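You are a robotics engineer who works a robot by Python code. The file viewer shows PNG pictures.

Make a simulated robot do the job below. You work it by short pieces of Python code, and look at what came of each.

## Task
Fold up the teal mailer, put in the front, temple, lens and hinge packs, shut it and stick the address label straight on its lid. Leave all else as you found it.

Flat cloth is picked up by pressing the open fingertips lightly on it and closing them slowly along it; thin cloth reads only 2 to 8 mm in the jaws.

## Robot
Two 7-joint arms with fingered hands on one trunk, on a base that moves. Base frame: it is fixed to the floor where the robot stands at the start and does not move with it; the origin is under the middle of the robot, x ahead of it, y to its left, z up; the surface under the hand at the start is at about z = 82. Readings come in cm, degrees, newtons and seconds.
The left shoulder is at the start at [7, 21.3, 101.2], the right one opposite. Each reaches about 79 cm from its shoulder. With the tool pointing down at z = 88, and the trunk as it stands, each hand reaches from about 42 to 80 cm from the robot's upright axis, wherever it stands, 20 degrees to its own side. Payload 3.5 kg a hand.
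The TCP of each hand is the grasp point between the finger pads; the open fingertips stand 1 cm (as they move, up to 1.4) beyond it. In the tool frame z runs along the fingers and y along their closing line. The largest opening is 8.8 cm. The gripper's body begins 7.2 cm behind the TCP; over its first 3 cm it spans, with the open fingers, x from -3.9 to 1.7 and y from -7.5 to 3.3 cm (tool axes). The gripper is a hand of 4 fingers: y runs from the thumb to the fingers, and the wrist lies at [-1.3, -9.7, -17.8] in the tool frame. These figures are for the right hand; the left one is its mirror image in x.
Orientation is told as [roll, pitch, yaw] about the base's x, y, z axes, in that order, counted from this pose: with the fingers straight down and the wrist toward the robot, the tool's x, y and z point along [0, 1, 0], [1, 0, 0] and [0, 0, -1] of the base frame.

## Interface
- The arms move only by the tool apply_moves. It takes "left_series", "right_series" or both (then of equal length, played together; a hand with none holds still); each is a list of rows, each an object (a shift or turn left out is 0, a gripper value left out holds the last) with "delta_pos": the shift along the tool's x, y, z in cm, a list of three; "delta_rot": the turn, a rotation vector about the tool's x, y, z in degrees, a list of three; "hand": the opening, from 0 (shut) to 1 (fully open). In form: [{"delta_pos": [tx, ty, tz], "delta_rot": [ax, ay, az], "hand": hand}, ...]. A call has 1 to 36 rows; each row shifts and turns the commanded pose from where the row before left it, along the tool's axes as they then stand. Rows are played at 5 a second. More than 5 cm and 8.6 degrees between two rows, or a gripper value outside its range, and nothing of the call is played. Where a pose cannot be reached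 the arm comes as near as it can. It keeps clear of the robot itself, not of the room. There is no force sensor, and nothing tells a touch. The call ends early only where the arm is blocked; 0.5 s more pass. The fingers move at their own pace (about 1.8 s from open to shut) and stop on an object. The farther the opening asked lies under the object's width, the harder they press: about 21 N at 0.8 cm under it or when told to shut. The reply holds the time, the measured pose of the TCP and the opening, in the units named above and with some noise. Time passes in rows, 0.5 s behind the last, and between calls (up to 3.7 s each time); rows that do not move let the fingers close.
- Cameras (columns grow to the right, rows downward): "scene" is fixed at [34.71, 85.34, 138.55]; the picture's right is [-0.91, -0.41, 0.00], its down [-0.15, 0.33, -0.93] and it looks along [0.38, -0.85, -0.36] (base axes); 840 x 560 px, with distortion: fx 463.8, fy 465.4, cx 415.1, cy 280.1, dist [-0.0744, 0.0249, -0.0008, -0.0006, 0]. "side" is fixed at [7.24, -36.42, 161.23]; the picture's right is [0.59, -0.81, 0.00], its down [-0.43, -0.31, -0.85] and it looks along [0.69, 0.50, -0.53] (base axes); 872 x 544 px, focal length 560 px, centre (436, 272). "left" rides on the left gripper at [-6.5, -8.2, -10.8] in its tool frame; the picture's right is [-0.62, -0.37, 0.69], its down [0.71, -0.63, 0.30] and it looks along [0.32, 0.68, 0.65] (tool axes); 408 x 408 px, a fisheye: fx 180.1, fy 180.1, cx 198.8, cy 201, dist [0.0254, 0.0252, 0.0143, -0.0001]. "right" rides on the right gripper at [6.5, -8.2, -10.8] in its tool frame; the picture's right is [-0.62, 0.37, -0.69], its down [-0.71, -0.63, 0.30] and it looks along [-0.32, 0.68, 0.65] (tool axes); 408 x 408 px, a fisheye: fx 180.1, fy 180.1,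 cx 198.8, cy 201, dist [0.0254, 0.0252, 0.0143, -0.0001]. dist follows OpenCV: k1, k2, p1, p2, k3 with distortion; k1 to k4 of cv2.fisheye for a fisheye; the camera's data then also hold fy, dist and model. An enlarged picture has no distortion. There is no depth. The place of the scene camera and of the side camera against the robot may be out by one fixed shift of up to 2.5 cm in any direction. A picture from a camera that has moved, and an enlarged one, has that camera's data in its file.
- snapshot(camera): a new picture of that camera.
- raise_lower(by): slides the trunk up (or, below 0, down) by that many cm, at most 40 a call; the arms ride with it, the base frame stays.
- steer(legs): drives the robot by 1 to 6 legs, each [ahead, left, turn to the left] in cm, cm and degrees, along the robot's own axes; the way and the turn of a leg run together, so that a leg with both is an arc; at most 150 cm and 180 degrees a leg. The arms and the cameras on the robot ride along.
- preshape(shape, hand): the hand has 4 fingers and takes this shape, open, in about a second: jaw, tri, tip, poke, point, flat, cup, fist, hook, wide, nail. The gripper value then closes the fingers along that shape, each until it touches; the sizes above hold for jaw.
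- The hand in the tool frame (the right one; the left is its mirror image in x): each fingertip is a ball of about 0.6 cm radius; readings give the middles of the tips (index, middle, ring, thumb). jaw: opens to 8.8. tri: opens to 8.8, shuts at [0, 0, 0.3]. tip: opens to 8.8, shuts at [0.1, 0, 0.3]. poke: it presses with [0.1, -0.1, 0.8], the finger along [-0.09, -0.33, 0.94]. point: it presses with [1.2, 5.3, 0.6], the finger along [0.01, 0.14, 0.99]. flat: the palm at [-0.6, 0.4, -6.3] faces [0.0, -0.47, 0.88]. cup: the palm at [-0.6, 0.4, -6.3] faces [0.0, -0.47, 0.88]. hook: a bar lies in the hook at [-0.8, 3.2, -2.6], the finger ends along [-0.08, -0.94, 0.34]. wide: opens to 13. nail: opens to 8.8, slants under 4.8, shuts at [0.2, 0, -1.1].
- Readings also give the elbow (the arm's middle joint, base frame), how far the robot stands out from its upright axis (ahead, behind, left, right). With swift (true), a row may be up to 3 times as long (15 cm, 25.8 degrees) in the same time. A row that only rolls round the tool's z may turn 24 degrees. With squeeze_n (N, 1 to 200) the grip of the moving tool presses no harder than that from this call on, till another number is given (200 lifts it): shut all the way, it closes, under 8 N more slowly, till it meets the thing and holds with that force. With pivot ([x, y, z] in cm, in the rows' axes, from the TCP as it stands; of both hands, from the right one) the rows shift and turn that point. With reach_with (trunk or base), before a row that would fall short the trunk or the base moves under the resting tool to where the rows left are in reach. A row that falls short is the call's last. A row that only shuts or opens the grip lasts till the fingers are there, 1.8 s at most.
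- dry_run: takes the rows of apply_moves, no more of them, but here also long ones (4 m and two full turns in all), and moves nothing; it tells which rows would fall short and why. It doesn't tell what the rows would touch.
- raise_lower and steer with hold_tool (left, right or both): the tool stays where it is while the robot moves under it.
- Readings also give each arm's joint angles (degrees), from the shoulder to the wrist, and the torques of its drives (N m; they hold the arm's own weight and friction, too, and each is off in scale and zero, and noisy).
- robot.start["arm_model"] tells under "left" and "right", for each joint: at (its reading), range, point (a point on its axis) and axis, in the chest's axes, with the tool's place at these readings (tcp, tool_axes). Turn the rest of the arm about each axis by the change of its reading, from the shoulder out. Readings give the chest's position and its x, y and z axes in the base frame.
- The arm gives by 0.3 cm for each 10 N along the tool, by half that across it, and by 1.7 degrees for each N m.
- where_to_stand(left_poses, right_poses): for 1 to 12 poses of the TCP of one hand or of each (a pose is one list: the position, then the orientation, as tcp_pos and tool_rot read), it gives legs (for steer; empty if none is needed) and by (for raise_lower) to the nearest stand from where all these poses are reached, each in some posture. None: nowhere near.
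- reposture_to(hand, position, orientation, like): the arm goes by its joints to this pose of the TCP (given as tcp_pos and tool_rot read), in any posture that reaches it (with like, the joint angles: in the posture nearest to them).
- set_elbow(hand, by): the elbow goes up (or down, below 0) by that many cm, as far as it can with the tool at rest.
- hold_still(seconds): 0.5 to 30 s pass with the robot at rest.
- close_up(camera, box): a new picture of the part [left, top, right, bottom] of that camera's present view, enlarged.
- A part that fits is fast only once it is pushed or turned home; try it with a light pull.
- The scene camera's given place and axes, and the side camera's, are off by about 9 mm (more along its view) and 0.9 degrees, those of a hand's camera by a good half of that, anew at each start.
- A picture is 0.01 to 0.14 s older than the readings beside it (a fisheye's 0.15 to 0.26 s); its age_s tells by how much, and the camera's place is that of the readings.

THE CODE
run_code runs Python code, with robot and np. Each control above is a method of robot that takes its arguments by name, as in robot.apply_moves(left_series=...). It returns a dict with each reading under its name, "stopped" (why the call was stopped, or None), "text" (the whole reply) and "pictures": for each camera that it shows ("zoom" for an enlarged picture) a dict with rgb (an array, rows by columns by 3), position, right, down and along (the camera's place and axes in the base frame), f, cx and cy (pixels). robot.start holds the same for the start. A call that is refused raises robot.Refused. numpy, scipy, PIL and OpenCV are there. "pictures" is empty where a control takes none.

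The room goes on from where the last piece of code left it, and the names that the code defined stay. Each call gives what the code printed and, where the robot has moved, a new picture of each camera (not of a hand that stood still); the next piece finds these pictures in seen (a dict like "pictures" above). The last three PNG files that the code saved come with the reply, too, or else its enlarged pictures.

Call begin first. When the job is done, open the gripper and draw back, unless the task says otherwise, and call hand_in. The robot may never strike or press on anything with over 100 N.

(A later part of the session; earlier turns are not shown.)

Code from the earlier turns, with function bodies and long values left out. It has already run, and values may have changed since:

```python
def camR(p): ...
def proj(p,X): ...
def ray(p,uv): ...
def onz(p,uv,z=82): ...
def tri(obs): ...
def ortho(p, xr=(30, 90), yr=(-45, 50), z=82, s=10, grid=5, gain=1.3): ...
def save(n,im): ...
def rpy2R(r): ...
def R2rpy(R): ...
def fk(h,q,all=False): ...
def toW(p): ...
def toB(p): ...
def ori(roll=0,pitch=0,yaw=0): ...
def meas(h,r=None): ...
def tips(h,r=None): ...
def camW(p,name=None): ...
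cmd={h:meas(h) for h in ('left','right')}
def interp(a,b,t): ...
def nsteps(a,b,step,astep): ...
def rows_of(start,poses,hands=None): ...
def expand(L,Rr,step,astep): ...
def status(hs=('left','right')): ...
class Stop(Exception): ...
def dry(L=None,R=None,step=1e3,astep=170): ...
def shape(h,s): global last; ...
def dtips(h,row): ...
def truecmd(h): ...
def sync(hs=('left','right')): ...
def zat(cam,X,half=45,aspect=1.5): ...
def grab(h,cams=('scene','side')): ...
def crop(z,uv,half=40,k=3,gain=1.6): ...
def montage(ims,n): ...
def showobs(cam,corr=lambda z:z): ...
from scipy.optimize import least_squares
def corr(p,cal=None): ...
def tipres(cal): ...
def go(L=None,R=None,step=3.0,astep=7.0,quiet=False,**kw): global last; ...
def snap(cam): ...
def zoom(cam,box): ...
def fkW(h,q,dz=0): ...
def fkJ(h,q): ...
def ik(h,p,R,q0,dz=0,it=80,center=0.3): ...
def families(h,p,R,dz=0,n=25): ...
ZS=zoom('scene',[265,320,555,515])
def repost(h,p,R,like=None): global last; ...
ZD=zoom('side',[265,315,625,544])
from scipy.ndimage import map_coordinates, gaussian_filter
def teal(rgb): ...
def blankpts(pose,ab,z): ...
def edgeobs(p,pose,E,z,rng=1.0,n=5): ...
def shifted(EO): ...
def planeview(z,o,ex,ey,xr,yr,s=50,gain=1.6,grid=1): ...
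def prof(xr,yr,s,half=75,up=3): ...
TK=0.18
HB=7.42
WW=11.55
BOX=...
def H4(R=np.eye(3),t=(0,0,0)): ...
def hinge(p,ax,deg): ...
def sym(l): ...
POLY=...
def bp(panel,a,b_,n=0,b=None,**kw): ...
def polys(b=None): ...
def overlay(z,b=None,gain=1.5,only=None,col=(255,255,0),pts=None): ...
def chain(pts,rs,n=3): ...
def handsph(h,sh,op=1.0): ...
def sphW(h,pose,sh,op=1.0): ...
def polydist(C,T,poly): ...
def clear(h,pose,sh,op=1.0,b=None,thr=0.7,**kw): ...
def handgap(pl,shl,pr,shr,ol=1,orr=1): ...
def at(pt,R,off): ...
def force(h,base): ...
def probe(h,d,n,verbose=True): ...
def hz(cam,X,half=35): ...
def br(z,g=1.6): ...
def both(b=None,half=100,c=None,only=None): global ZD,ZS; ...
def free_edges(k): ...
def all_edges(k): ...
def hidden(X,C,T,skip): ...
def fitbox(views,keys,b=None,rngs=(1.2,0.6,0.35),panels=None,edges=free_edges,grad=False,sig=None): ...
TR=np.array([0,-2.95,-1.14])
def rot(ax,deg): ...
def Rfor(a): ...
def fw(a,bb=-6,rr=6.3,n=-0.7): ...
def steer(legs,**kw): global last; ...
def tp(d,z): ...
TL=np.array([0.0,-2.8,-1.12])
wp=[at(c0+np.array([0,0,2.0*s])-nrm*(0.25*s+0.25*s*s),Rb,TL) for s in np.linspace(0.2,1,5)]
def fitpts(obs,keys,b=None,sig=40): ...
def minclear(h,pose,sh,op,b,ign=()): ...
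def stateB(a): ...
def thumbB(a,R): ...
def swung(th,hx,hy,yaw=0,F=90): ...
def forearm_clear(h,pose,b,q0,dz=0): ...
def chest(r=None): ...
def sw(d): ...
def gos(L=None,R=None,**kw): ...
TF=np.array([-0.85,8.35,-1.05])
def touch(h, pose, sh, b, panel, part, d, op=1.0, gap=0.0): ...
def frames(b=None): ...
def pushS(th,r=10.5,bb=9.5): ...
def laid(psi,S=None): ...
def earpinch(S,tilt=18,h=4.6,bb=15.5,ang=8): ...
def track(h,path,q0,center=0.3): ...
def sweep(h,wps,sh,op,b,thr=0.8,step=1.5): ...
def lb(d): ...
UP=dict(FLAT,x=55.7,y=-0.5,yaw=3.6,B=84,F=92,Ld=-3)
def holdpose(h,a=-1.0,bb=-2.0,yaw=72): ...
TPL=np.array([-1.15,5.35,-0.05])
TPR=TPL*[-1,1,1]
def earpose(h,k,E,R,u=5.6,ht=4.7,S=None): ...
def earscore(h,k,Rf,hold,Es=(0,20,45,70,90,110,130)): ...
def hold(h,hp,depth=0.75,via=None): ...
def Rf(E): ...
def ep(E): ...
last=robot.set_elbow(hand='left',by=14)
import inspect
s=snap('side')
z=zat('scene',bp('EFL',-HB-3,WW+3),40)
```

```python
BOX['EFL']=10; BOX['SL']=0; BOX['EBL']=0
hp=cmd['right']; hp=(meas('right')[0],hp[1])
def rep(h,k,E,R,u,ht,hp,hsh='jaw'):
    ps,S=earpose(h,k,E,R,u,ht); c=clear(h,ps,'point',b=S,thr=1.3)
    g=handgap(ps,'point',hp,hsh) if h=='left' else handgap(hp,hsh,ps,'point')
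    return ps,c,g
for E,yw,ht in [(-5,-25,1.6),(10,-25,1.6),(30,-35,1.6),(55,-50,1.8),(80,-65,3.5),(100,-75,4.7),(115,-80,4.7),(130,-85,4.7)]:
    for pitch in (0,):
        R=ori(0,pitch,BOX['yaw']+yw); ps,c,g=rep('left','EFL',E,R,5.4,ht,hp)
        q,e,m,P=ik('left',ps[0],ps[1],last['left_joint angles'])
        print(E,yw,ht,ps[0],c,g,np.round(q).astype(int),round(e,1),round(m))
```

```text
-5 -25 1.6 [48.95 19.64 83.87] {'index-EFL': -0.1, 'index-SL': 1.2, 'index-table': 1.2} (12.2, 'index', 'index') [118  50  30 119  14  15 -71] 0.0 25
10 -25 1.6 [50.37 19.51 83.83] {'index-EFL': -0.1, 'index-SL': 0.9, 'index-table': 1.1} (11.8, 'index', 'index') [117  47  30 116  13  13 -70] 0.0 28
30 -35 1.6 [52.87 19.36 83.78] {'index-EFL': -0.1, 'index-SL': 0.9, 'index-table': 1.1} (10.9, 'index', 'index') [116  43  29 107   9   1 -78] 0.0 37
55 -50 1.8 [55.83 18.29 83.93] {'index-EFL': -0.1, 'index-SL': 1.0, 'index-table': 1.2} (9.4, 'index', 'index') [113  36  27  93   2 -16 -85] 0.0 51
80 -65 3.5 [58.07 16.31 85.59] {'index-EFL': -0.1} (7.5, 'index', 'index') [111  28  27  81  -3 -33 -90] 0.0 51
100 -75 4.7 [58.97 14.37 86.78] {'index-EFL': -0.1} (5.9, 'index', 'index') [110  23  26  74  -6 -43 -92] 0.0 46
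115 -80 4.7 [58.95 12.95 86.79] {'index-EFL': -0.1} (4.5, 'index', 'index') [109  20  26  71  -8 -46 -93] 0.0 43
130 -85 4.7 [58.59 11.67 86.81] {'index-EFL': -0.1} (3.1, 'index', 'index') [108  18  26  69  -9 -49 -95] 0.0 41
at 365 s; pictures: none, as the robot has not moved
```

```python
Ek=[-10,10,30,55,80,100,115,135]; Yk=[-25,-25,-35,-50,-65,-75,-80,-86]; Hk=[1.6,1.6,1.6,1.8,3.5,4.7,4.7,4.7]
def fe(h,k,E,u=5.4):
    sg=1 if h=='left' else -1
    R=ori(0,0,BOX['yaw']+sg*np.interp(E,Ek,Yk))
    return earpose(h,k,E,R,u,np.interp(E,Ek,Hk))[0]
p0=fe('left','EFL',-6)
gos(L=[(p0[0]+[0,0,10],p0[1]),p0],step=3)
b0=np.array(last['left_joint torques'])
go(L=[fe('left','EFL',E) for E in (0,8,16,24)],step=0.6); print(force('left',b0))
both(half=70,c=bp('EFL',-HB-3,WW+3),b=dict(BOX,EFL=24))
```

```text
left pos [48.85 19.64 83.89] rpy [  0.3   0.  -35.7] err [-0.   -0.    0.01] [ 0.24 -0.17 -0.32] w 0.0 q [123  44  20 120   6  15 -69]
left pos [52.1  19.57 83.83] rpy [  0.    0.  -42.5] err [-0.03  0.09  0.03] [ 0.    0.   -0.12] w 8.06 q [120  41  23 110   4   4 -73]
[-1.76 -1.22 -1.02]
at 372 s; pictures: scene, left, side, a.png, b.png
```

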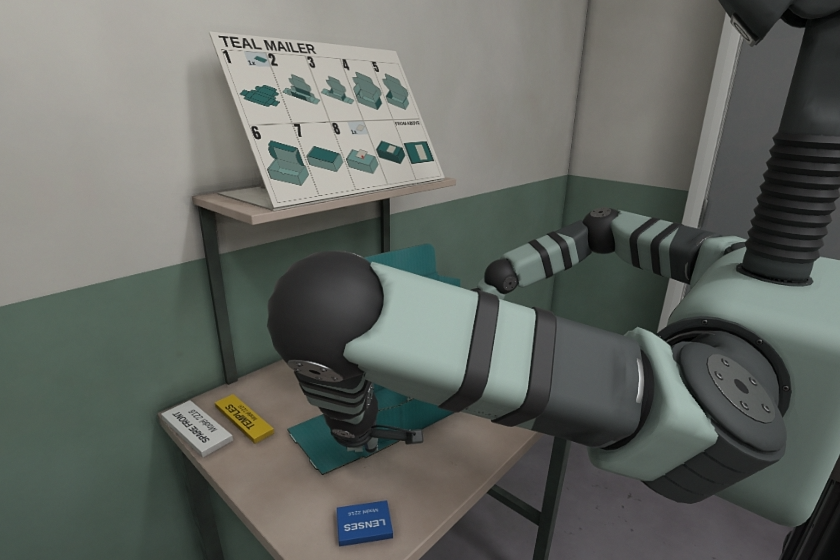

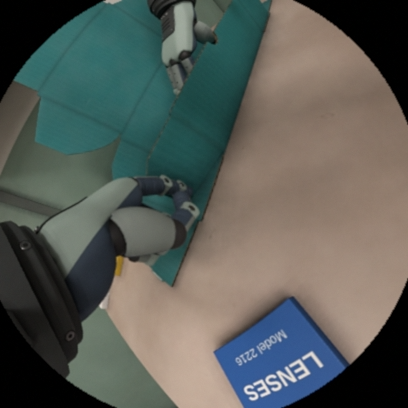

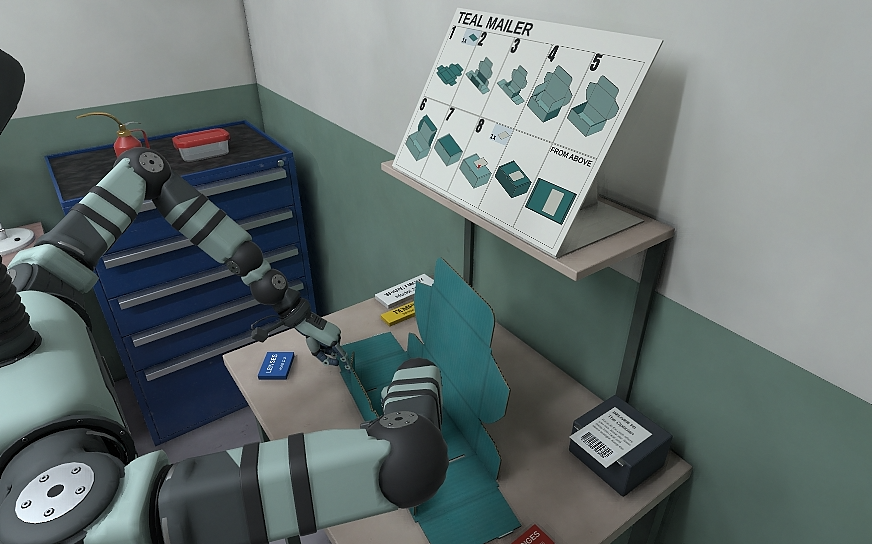

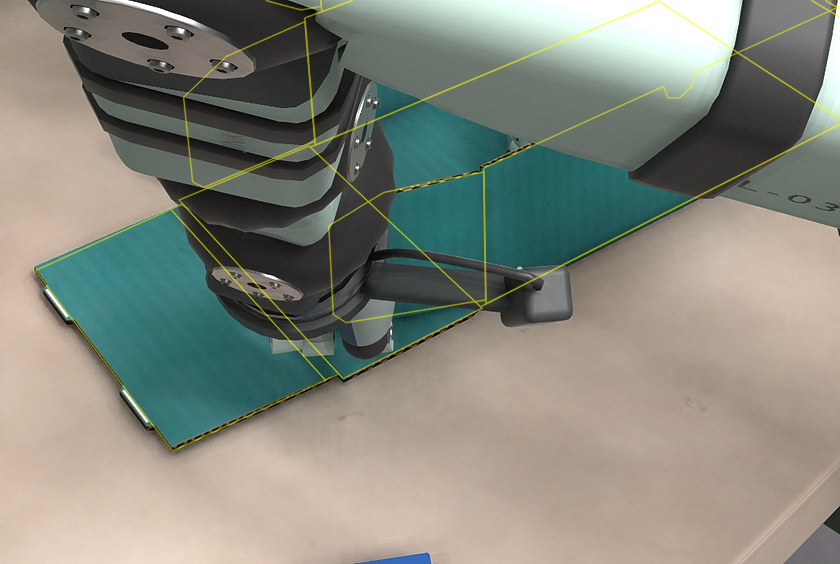

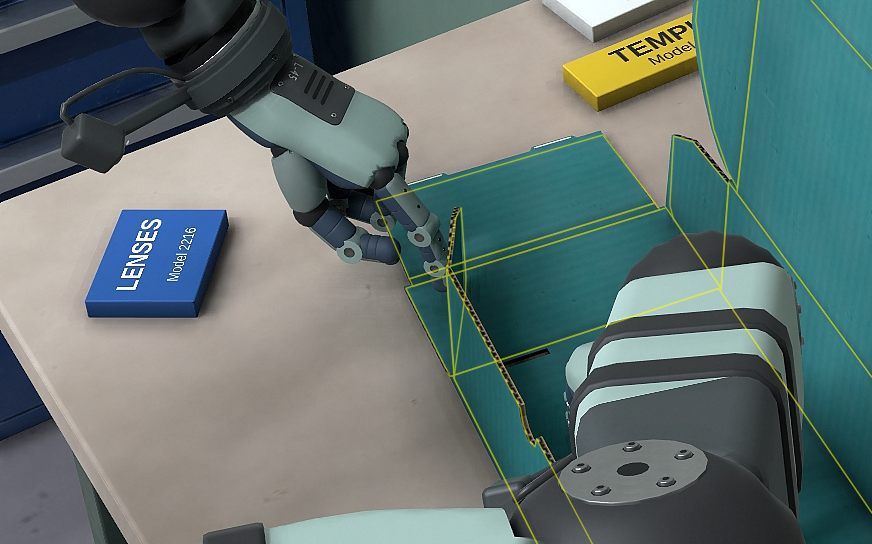

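```python
go(L=[fe('left','EFL',E) for E in range(30,91,6)],step=0.7); print(force('left',b0))
both(half=70,c=bp('EFL',-HB-3,WW+3),b=dict(BOX,EFL=90))
```

```text
left pos [58.56 15.46 86.19] rpy [  0.   -0.2 -80.4] err [-0.05  0.11  0.  ] [-0.2  -0.03 -0.02] w 8.06 q [112  26  26  79  -5 -37 -91]
[-1.62 -3.92 -8.39]
at 379 s; pictures: scene, left, side, a.png, b.png
```

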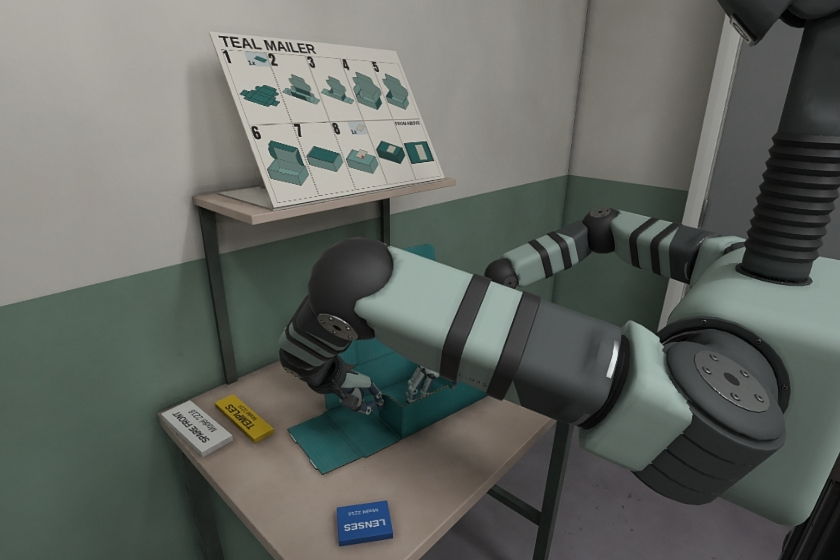

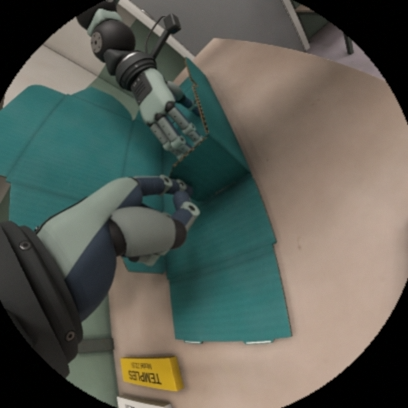

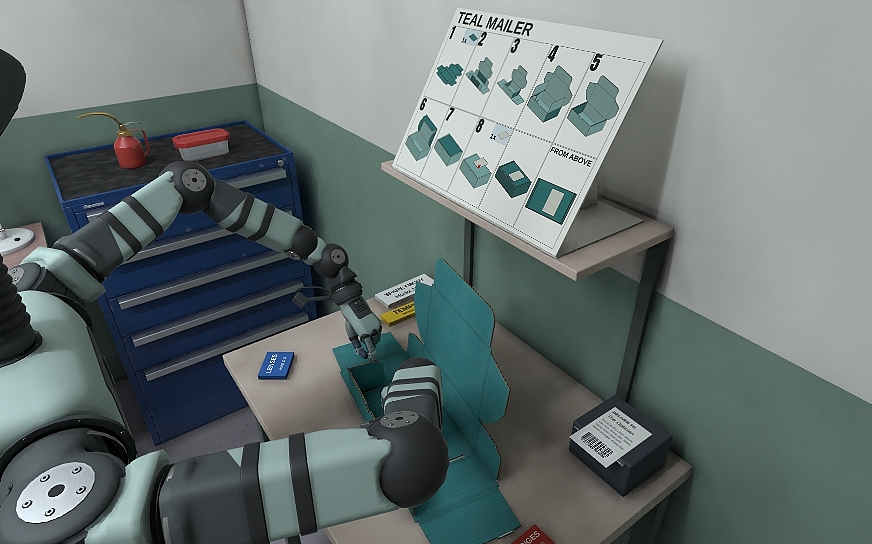

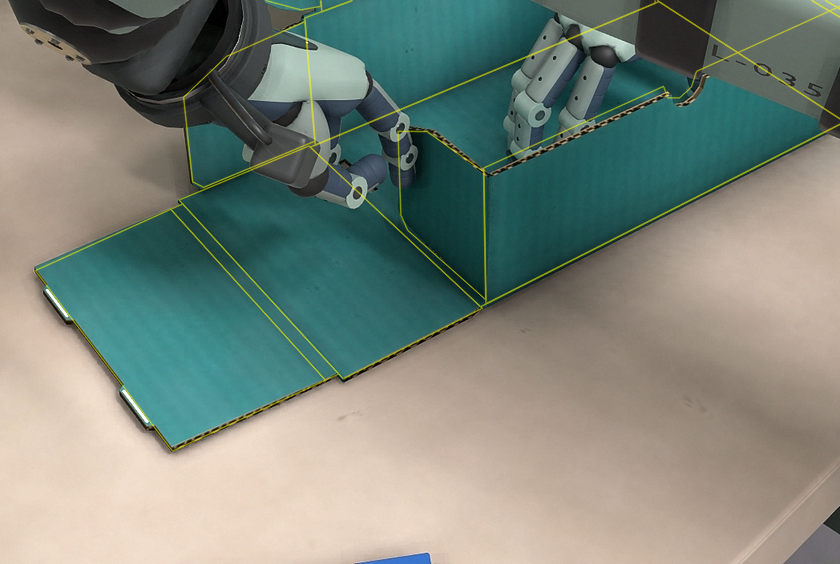

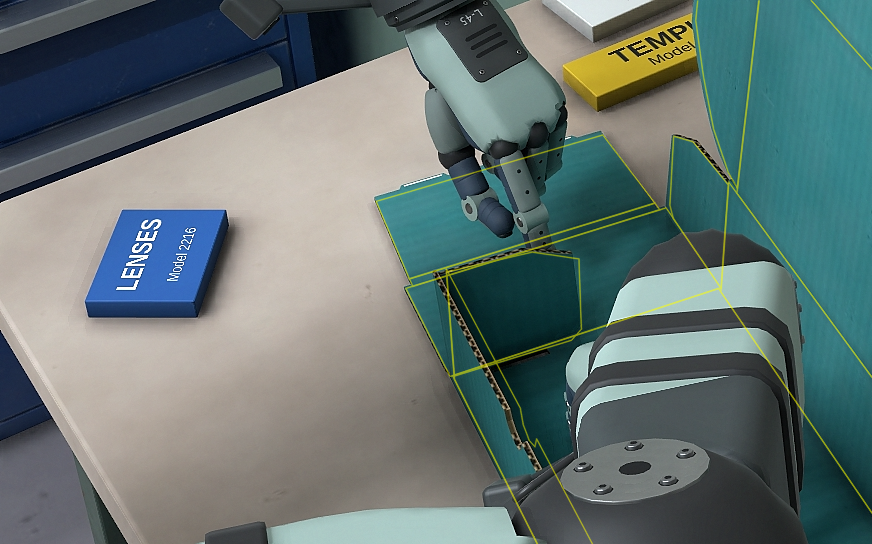

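```python
def fitedge(views,keys,b=None,rngs=(1.0,0.5,0.3),panels=None,sig=15,ret=False):
    # fits the brown cut edges (teal on both sides) and the teal/background borders together
    b=dict(b or BOX); b0=dict(b); pre=[]
    for z in views:
        rgb=gaussian_filter(z['rgb'].astype(float),(0.7,0.7,0)); pre.append((corr(z),rgb))
    for rng in rngs:
        T=frames(b); obs=[]
        for q,rgb in pre:
            H,Wd=rgb.shape[:2]
            for k in (panels or POLY):
                sgn=np.sign((q['position']-T[k][:3,3])@T[k][:3,2])
                for a,c,nr in free_edges(k):
                    n=max(1,int(np.linalg.norm(c-a)/0.9)); ab=a+(c-a)*((np.arange(n)+0.5)/n*0.84+0.08)[:,None]
                    L=np.c_[ab,np.zeros(n),np.ones(n)]; X=(L@T[k].T)[:,:3]
                    if ((X-q['position'])@q['along']).min()<1: continue
                    hid=hidden(X+sgn*TK/2*T[k][:3,2],q['position'],T,k)
                    tg=T[k][:3,:2]@((c-a)/np.linalg.norm(c-a)); no=T[k][:3,:2]@nr
                    u=proj(q,X); ut=proj(q,X+0.1*tg)-u; un=proj(q,X+0.1*no)-u
                    for i in np.where(~hid)[0]:
                        nn=np.array([-ut[i,1],ut[i,0]]); nn/=np.linalg.norm(nn); nn*=np.sign(nn@un[i])
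                        v=q['position']-X[i]; sc=q['f']/np.linalg.norm(v); v/=np.linalg.norm(v)
                        ss=np.linspace(-(rng+0.35)*sc-3,(rng+0.35)*sc+3,81)
                        uv=u[i]+ss[:,None,None]*nn+np.linspace(-3.5,3.5,7)[None,:,None]*ut[i]
                        if uv.min()<1 or uv[...,0].max()>Wd-2 or uv[...,1].max()>H-2: continue
                        col=np.stack([map_coordinates(rgb[...,j],[uv[...,1],uv[...,0]],order=1).mean(1) for j in range(3)],1)
                        tl=np.log(((col[:,1]+col[:,2])/2+4)/(col[:,0]+4)); w=max(2,int((0.25*sc+2)/(ss[1]-ss[0])))
                        best=None
                        if v@no>0.12:
                            for j in range(w,81-w):
                                if tl[j]<=tl[j-1] and tl[j]<=tl[j+1] and min(tl[j-w],tl[j+w])>0.4 and min(tl[j-w],tl[j+w])-tl[j]>0.25:
                                    if best is None or abs(ss[j])<abs(best[0]): best=(ss[j],0)
                        ist=(tl>0.45)&(col[:,2]<col[:,1]*1.2)
                        for j in np.where(ist[:-1]&~ist[1:])[0]:
                            if j>=3 and j<80-w and ist[j-3:j].all() and not ist[j+1:j+w+2].any() and tl[j+1:j+2*w].min()<0.02:
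                                s_=(ss[j]+ss[j+1])/2
                                if best is None or abs(s_)<abs(best[0]): best=(s_,sgn*TK/2)
                        if best is not None:
                            l=L[i].copy(); l[2]=best[1]; obs.append((q,k,l,nn,u[i]+nn*best[0],sc))
        grp={}
        for o in obs: grp.setdefault((id(o[0]),o[1]),[]).append(o)
        grp=[(g[0][0],g[0][1],np.array([o[2] for o in g]),np.array([o[3] for o in g]),np.array([o[4] for o in g]),np.array([o[5] for o in g])) for g in grp.values()]
        def f(x):
            bb=dict(b); bb.update(zip(keys,x)); T=frames(bb)
            r=[((proj(q,(L@T[k].T)[:,:3])-u)*nn).sum(1)/sc/0.07 for q,k,L,nn,u,sc in grp]
            pr=[(x[i]-b0[k])/(2 if k in('x','y','z') else sig) for i,k in enumerate(keys)]
            return np.concatenate(r+[pr])
        s=least_squares(f,[b[k] for k in keys],loss='cauchy'); b.update(zip(keys,[float(v) for v in s.x]))
    r=f(s.x)[:-len(keys)]; cnt={}; i=0
    for g in grp:
        n=len(g[2]); c=cnt.setdefault(g[1],[0,0]); c[0]+=int((np.abs(r[i:i+n])<2).sum()); c[1]+=n; i+=n
    print({k:round(b[k],1) for k in keys},' '.join('%s:%d/%d'%(k,*v) for k,v in cnt.items()))
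    return b
def show(b=None,g=(1.7,1.4)):
    save('a.png',overlay(ZS,b or BOX,g[0])); save('b.png',overlay(ZD,b or BOX,g[1]))
fitedge([ZS,ZD],['F','EFL'],dict(BOX,F=89,EFL=90),panels=['F','EFL'])
go(L=[fe('left','EFL',E) for E in range(95,131,5)],step=0.7)
both(half=70,c=bp('EFL',-HB-3,WW+3))
b=fitedge([ZS,ZD],['F','EFL'],dict(BOX,F=87,EFL=126),panels=['F','EFL']); show(b)
```

```text
{'F': 87.2, 'EFL': 89.7} F:23/23 EFL:13/13
left pos [58.47 11.54 86.91] rpy [ -0.2   0.1 -94.8] err [-0.07 -0.14  0.1 ] [0.12 0.19 0.08] w 8.06 q [109  18  26  71  -8 -48 -95]
{'F': 85.9, 'EFL': 127.4} F:27/27 EFL:12/16
at 384 s; pictures: scene, left, side, a.png, b.png
```

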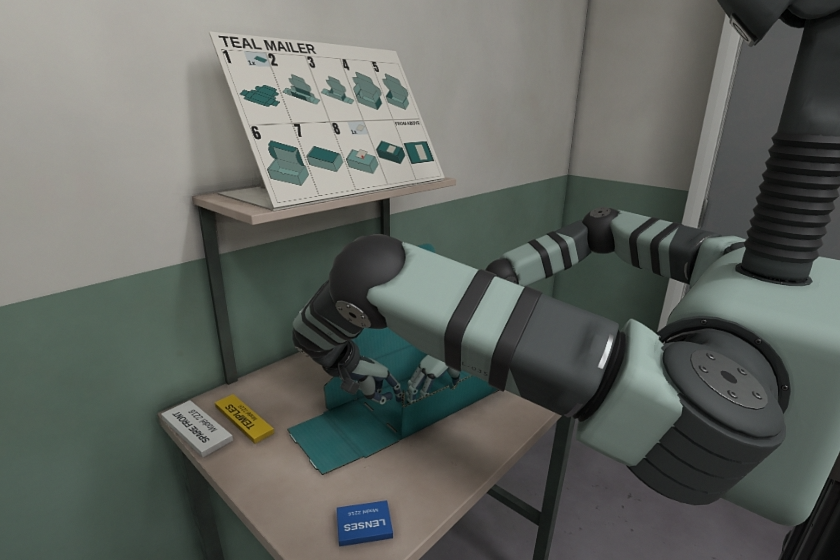

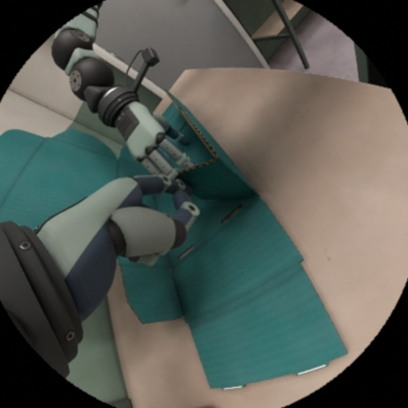

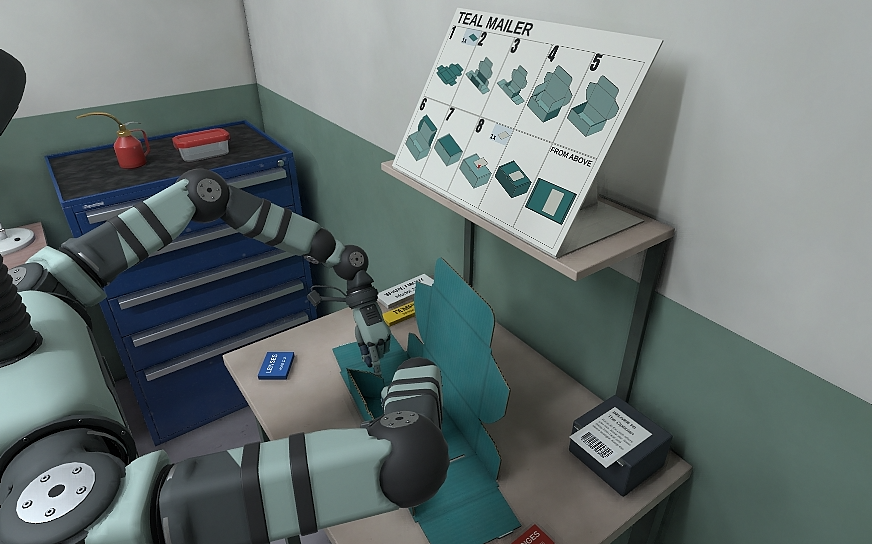

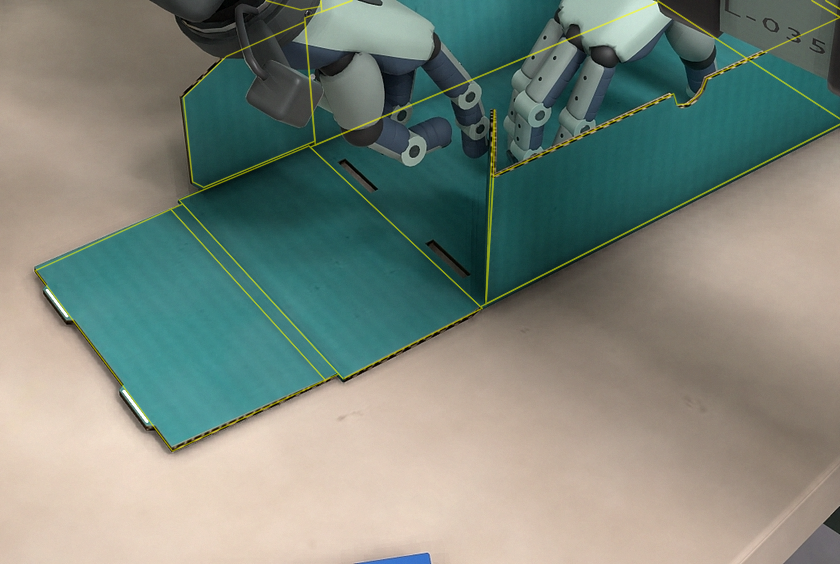

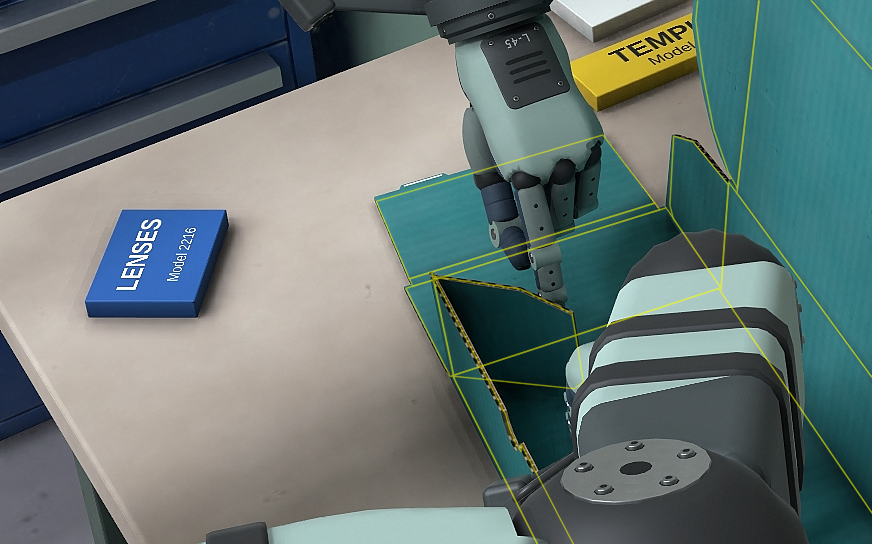

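```python
go(L=[fe('left','EFL',E) for E in range(120,69,-10)],step=1.0)
both(half=70,c=bp('EFL',-HB-3,WW+3))
b=fitedge([ZS,ZD],['F','EFL'],dict(BOX,F=88,EFL=90),panels=['F','EFL']); show(b)
```

```text
left pos [57.34 17.16 84.96] rpy [ -0.1   0.  -69.3] err [ 0.06 -0.02  0.04] [-0.04  0.09  0.08] w 8.06 q [114  31  25  87  -2 -26 -87]
{'F': 85.5, 'EFL': 93.2} F:23/23 EFL:15/15
at 389 s; pictures: scene, left, side, a.png, b.png
```

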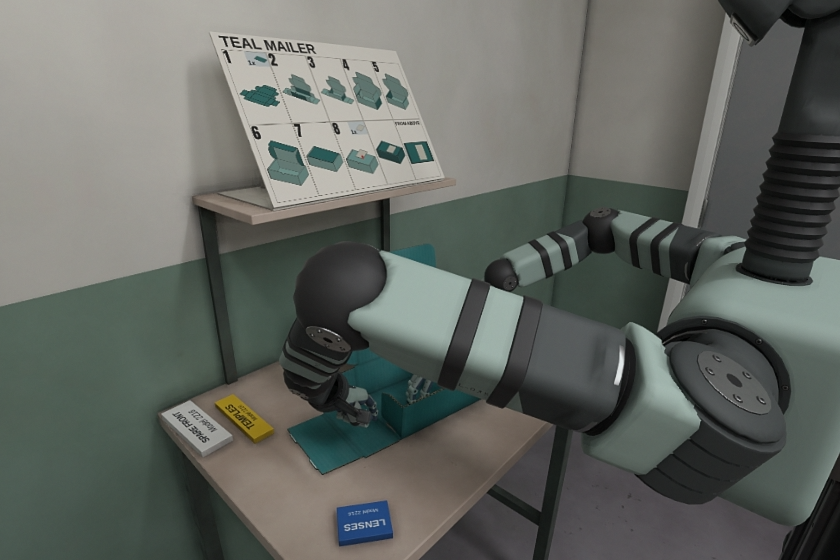

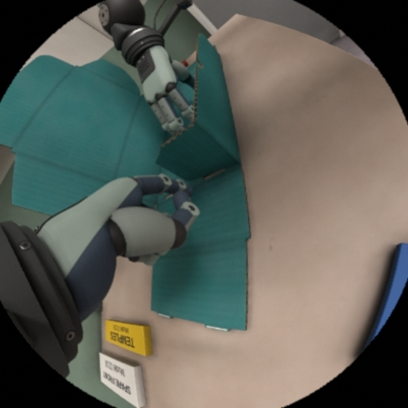

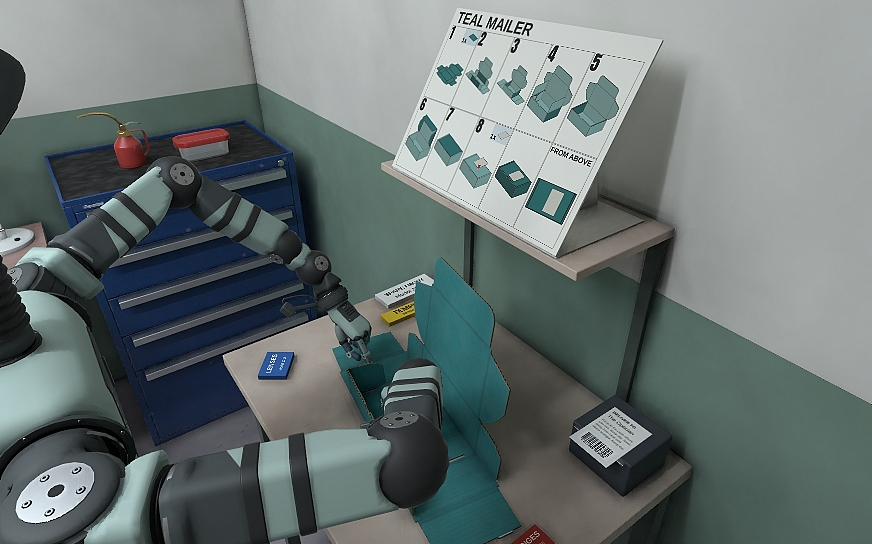

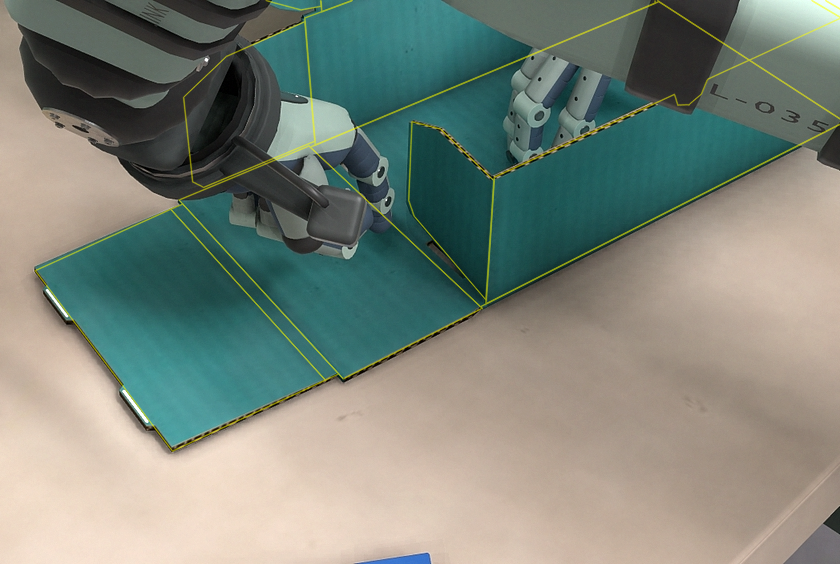

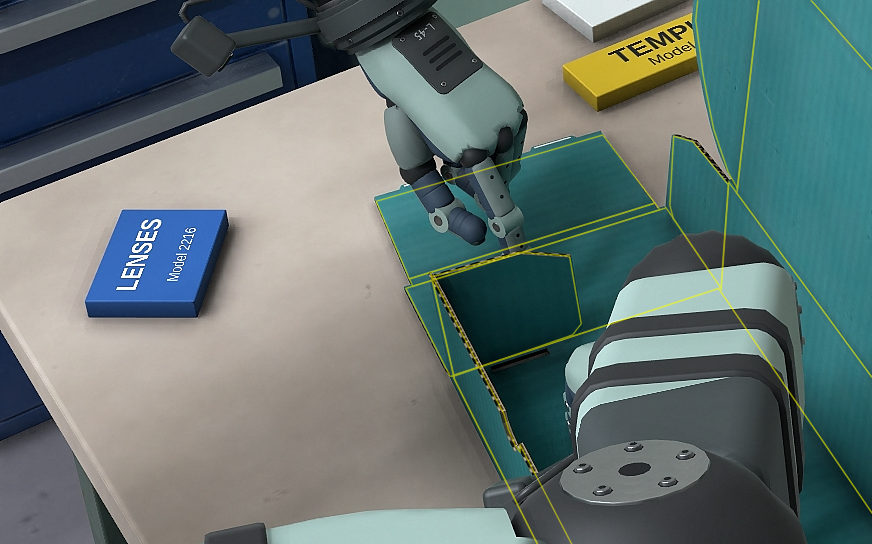

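```python
BOX.update(F=85.5,EFL=93.2)
q=np.array(last['left_joint angles'])
def be(h,k,E,u=5.5,ht=3.8,pitch=12):
    sg=1 if h=='left' else -1
    R=ori(0,pitch,BOX['yaw']+sg*np.interp(E,[0,60,130],[-72,-62,-48]))
    return earpose(h,k,E,R,u,np.interp(E,[0,40,90],[ht,ht,4.7]))
for E in (-12,0,15,30,45,60,80,100,115,127):
    ps,S=be('left','EBL',E); c=clear('left',ps,'point',b=S,thr=1.3); g=handgap(ps,'point',hp,'jaw')
    q,e,m,P=ik('left',ps[0],ps[1],q)
    print(E,ps[0],c,g,np.round(q).astype(int),round(e,1),round(m),P[5])
print(R2rpy(ori(0,12,-80)), ori(0,12,-80)[:,2])
print(dry(L=[be('left','EBL',E)[0] for E in (-12,0,30,60,90,127)])[:300])
```

```text
-12 [70.91 17.61 86.99] {'index-EBL': -0.1, 'thumb-EBL': 0.5} (14.7, 'index', 'ring f') [ 83   2  26   2   0 -77 -89] 2.2 0 [ 68.65  23.41 106.68]
0 [69.85 18.07 87.08] {'index-EBL': -0.1, 'thumb-EBL': 0.4} (14.2, 'index', 'ring f') [ 83   3  26   2   0 -78 -89] 1.4 0 [ 68.63  23.9  106.66]
15 [68.2  18.35 87.2 ] {'index-EBL': -0.1, 'thumb-EBL': 0.4} (13.5, 'index', 'ring f') [ 91   8  23  22  -4 -69 -84] 0.0 20 [ 68.43  24.25 106.61]
30 [66.52 18.23 87.31] {'index-EBL': -0.1, 'thumb-EBL': 0.6} (12.5, 'index', 'ring f') [101  11  19  42  -8 -57 -79] 0.0 34 [ 66.5   24.14 106.73]
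45 [64.94 17.74 87.5 ] {'index-EBL': -0.1, 'thumb-EBL': 0.9} (11.4, 'index', 'ring f') [106  12  17  54  -7 -50 -76] 0.0 35 [ 64.65  23.64 106.92]
60 [63.54 16.89 87.85] {'index-EBL': -0.1} (10.1, 'index', 'ring f') [111  13  18  62  -4 -44 -76] 0.0 36 [ 62.99  22.78 107.27]
80 [62.01 15.32 88.28] {'index-EBL': -0.1} (8.3, 'index', 'ring f') [114  14  22  71   2 -38 -75] 0.0 37 [ 61.06  21.15 107.7 ]
100 [61.07 13.41 88.48] {'index-EBL': -0.1} (6.5, 'index', 'ring f') [115  15  28  75  10 -33 -74] 0.0 38 [ 59.72  19.16 107.9 ]
115 [60.79 11.89 88.46] {'index-EBL': -0.1} (5.3, 'index', 'ring f') [114  16  33  77  16 -29 -74] 0.0 39 [ 59.14  17.56 107.88]
127 [60.84 10.69 88.43] {'index-EBL': -0.1} (4.6, 'index', 'ring f') [112  16  38  76  22 -27 -74] 0.0 39 [ 58.95  16.29 107.84]
[  0.  12. -80.] [-0.04  0.2  -0.98]
left hand would fall short: row 1, 2 (row 1: the arm is stretched; short by 2.5 cm and 3.0 degrees; another posture of the arm reaches the last pose; with reach_with the robot looks for a place from which the rows are in reach)
left fingertips at the last pose, as now bent (base frame): [[71.6, 18.4
at 391 s; pictures: scene, side
```

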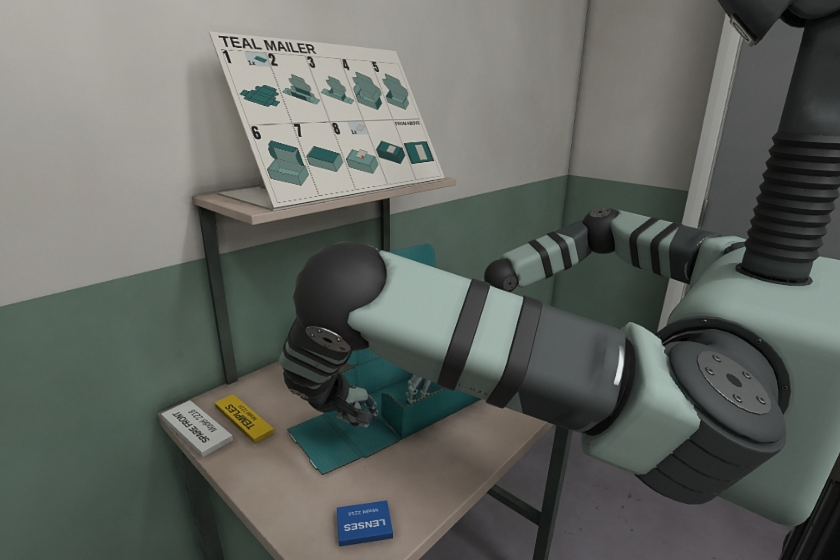

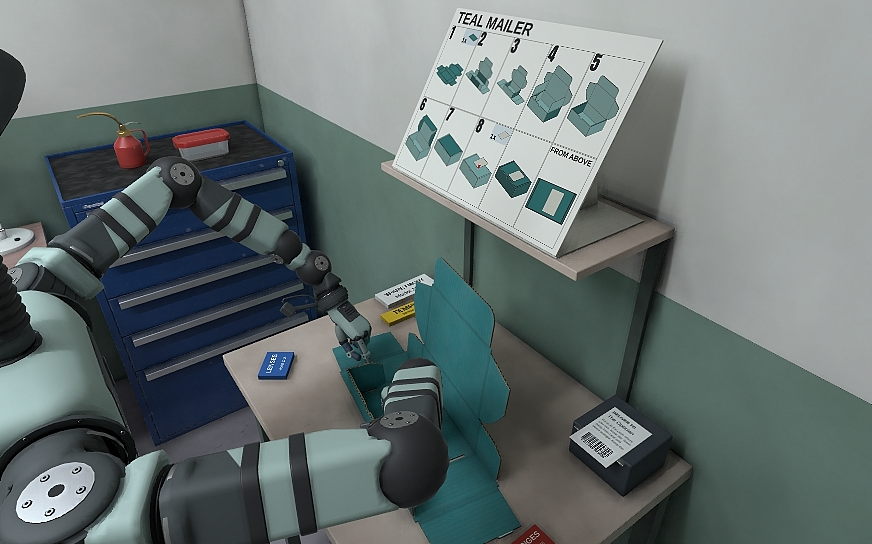

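```python
print(last['text'])
```

```text
clock: 388.3
left_tcp_pos: [70.34, 30.9, 84.96]
left_tool_rot: [-0.1, 0.0, -87.3]
left_grip_width: 8.06
left_shape: point
left_fingertips: [[-1.27, 5.3, -0.06], [0.71, -0.59, -4.76], [2.03, -0.79, -5.18], [-1.5, 2.56, -2.3]]
left_joint angles: [113.5, 30.7, 25.0, 87.3, -2.2, -25.9, -87.1]
left_joint torques: [15.98, -0.81, 4.53, -3.22, -1.21, -0.02, 0.04]
left_elbow: [54.91, 54.93, 123.21]
right_tcp_pos: [62.0, 12.96, 83.07]
right_tool_rot: [-0.5, -1.3, 56.7]
right_grip_width: 7.79
right_shape: jaw
right_fingertips: [[0.47, 4.96, 0.23], [-0.9, 5.04, 0.33], [-2.36, 5.05, 0.13], [0.18, -4.66, 0.15]]
right_joint angles: [92.5, 27.0, 65.3, 87.9, 28.6, -10.3, -99.1]
right_joint torques: [7.15, -1.59, 0.6, 0.51, 1.55, -0.18, -0.06]
right_elbow: [36.49, -10.26, 115.44]
left joints allow a turn about the tool's z of: [170.0, -170.0]
trunk travel left (down, up): [-71.4, 12.6]
robot x, y, heading: [13.39, 31.2, -17.8]
stands out: [58.6, 26.5, 42.7, 39.9]
chest position: [13.8, 31.12, 115.23]
chest axes: [[0.9518, -0.3068, -0.0023], [0.3068, 0.9518, -0.0003], [0.0023, -0.0004, 1.0]]
at 391 s; pictures: none, as the robot has not moved
```

```python
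gos(L=[(cmd['left'][0]+[-1,4,2],None),(np.array([57,24,92.]),None)],quiet=True)
steer([[4.5,0,0]],hold_tool='both')
print(last['stands out'])
both(half=120)
BOX=fitedge([ZS,ZD],['x','y','yaw','F','EFL','B','Ld','EBL'],BOX); show()
print(dry(L=[be('left','EBL',E)[0] for E in (-12,0,30,60,90,127)])[:200])
```

```text
None [17.41, 29.53, -17.9] [  8.01  -0.23 115.  ]
left pos [56.9  23.9  92.17] rpy [ -0.3   0.1 -69.4] err [-0.   -0.    0.07] [-0.12  0.15 -0.05] w 8.06 q [134  42  15 101   3 -32 -93]
right pos [54.88 -2.42 83.12] rpy [-0.5 -1.5 74.7] err [0.01 0.03 0.04] [ 0.12 -0.03  0.08] w 8.83 q [ 94  32  64 101  28  -2 -96]
[53.7, 26.5, 48.1, 41.8]
{'x': 58.0, 'y': -2.5, 'yaw': -10.4, 'F': 85.7, 'EFL': 94.1, 'B': 85.3, 'Ld': -2.2, 'EBL': 0.1} F:23/23 EFL:14/14 EBL:16/16 SL:16/16 IL:36/58 WL:19/21 T:15/15 EFR:3/3 EBR:9/9 SR:2/2 IR:5/5 WR:20/20
every row is in reach
left fingertips at the last pose, as now bent (base frame): [[71.6, 18.4, 87.3], [72.5, 23.5, 93.2], [73.7, 23.9, 93.7], [70.8, 20.4, 90.1]]
at 398 s; pictures: scene, right, left, side, a.png, b.png
```

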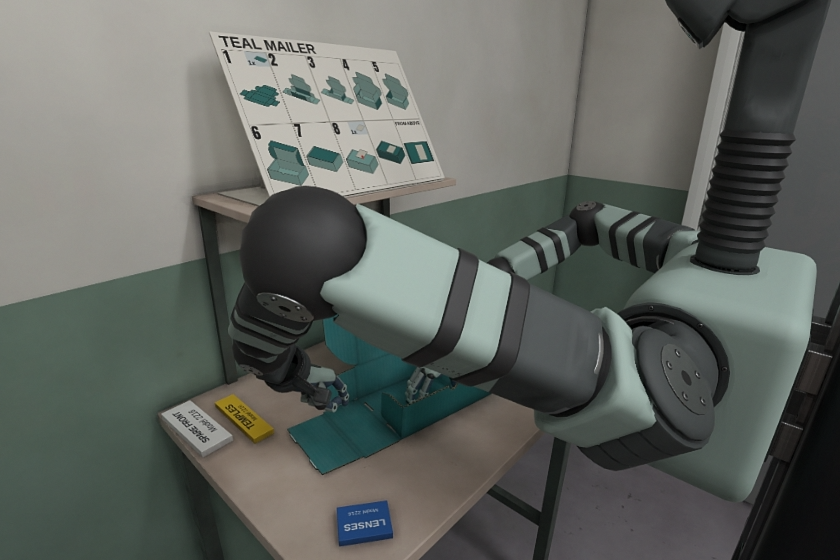

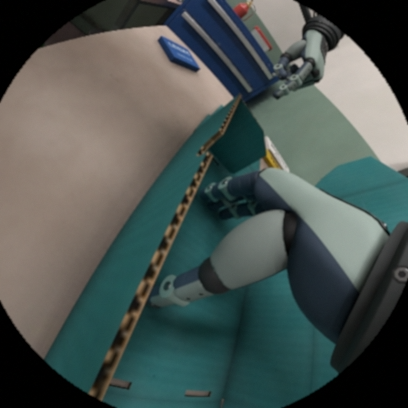

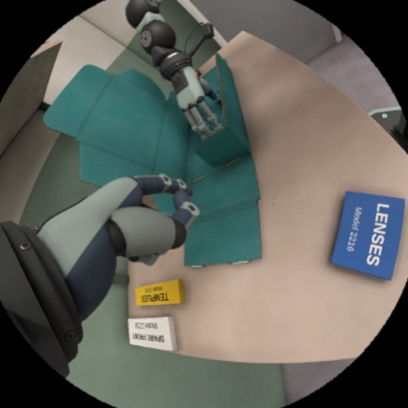

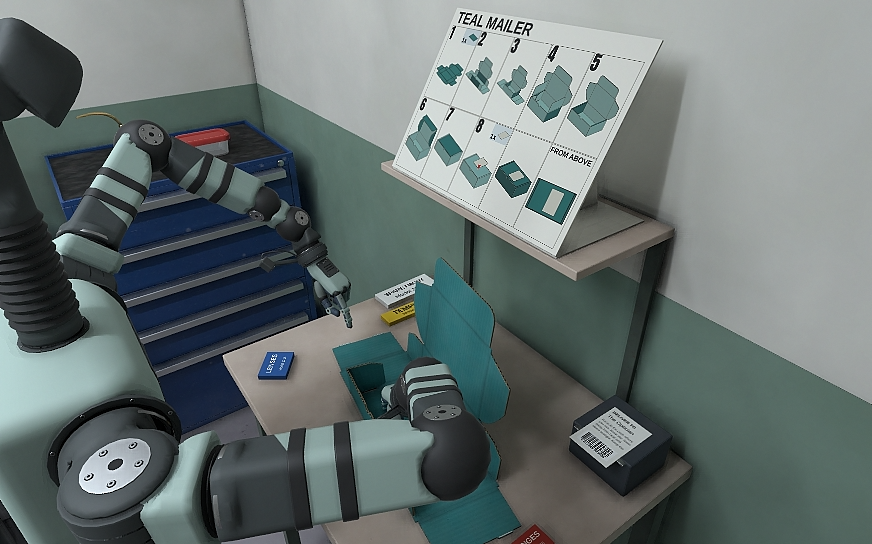

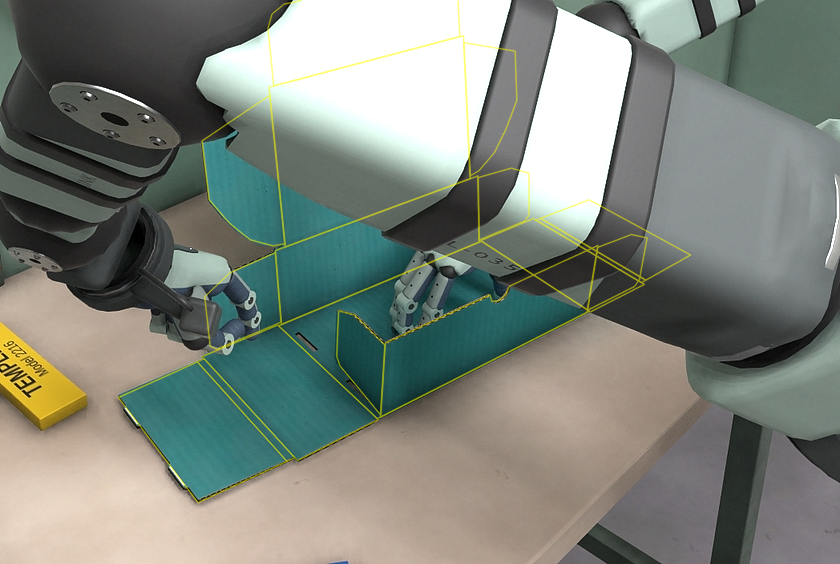

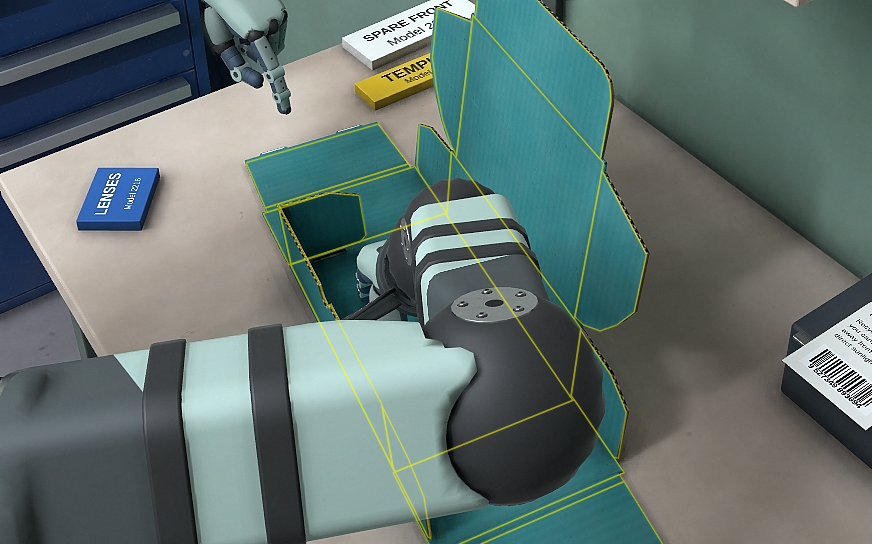

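```python
base=np.array(last['right_joint torques'])
go(R=[(cmd['right'][0]-[0,0,0.8],None)],step=0.5); print(force('right',base))
ex=rot('z',BOX['yaw'])@np.array([1,0,0.]) if isinstance(rot('z',0),np.ndarray) else None
def bax(b=None):
    R=frames(b)['base'][:3,:3]; return R[:,0],R[:,1]
ea,eb=bax(); UP=np.array([0,0,1.])
p0=be('left','EBL',-12)[0]
wp=[(p0[0]+4.5*eb-6*ea+2*UP,p0[1]),(p0[0]+4.5*eb,p0[1]),p0]
print(sweep('left',wp,'point',1,BOX,thr=1.2))
gos(L=wp,step=2.5)
go(L=[be('left','EBL',E)[0] for E in range(-6,31,6)],step=0.6)
both(half=70,c=bp('EBL',HB+3,WW+3))
b=fitedge([ZS,ZD],['x','y','yaw','B','EBL'],dict(BOX,EBL=30)); show(b)
```

```text
right pos [55.04 -2.19 82.97] rpy [-0.7 -2.  74.7] err [0.16 0.25 0.69] [ 0.55 -0.36  0.07] w 8.69 q [ 93  31  64 100  27  -2 -97]
[ 0.93  1.15 10.82]
Traceback (most recent call last):
  File "code97", line 4, in <module>
    ex=rot('z',BOX['yaw'])@np.array([1,0,0.]) if isinstance(rot('z',0),np.ndarray) else None
                                                            ~~~^^^^^^^
  File "code35", line 2, in rot
    def rot(ax,deg): return Rot.from_rotvec(np.array(ax,float)/np.linalg.norm(ax)*np.radians(deg)).as_matrix()
                                            ~~~~~~~~^^^^^^^^^^
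ValueError: could not convert string to float: 'z'
at 398 s; pictures: scene, side
```

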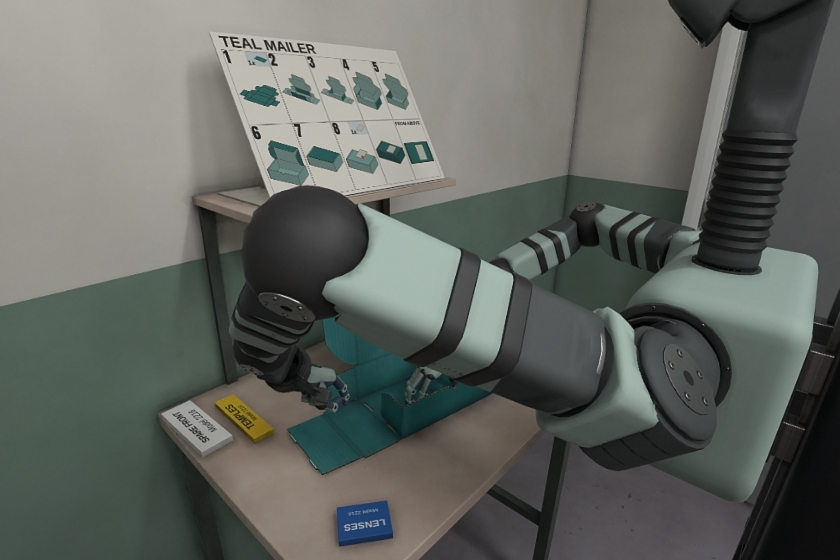

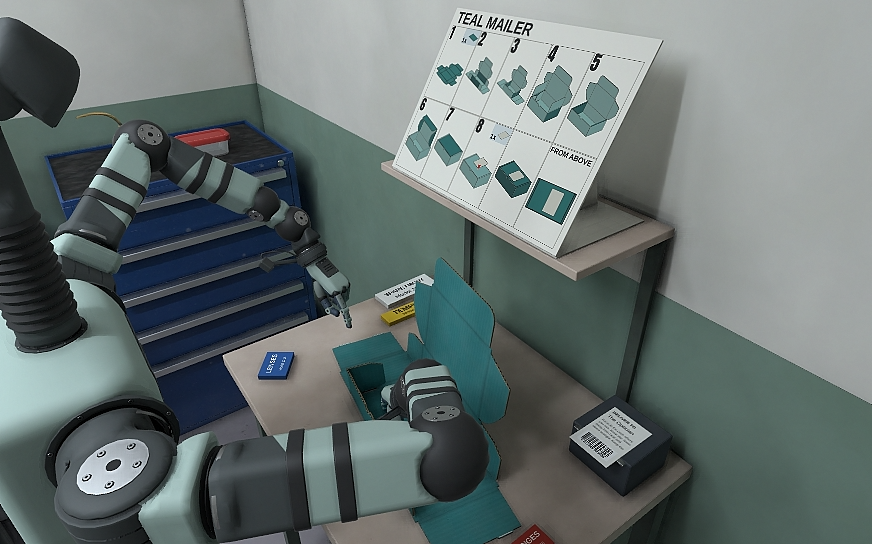

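```python
def bax(b=None):
    R=frames(b)['base'][:3,:3]; return R[:,0],R[:,1]
ea,eb=bax(); UP=np.array([0,0,1.])
p0=be('left','EBL',-12)[0]
wp=[(p0[0]+4.5*eb-6*ea+2*UP,p0[1]),(p0[0]+4.5*eb,p0[1]),p0]
print(sweep('left',wp,'point',1,BOX,thr=1.2))
gos(L=wp,step=2.5)
go(L=[be('left','EBL',E)[0] for E in range(-6,31,6)],step=0.6)
both(half=70,c=bp('EBL',HB+3,WW+3))
b=fitedge([ZS,ZD],['x','y','yaw','B','EBL'],dict(BOX,EBL=30)); show(b)
```

```text
{'index-EBL': 1.0, 'thumb-EBL': 0.4}
left pos [70.86 17.81 86.76] rpy [ -0.2  12.  -82.4] err [-0.05  0.15 -0.23] [-0.03  0.19  0.06] w 8.06 q [100  11  24  40   1 -60 -90]
left pos [66.39 18.24 87.49] rpy [ -0.1  12.  -77.6] err [-0.13 -0.05  0.18] [-0.02  0.1  -0.17] w 0.0 q [112  17  22  67   3 -44 -87]
{'x': 58.0, 'y': -2.5, 'yaw': -10.3, 'B': 95.9, 'EBL': 23.1} F:22/22 EFL:14/14 EBL:18/18 SL:18/18 IL:29/42 WL:24/25 T:18/18 WR:11/11
at 404 s; pictures: scene, right, left, side, a.png, b.png
```

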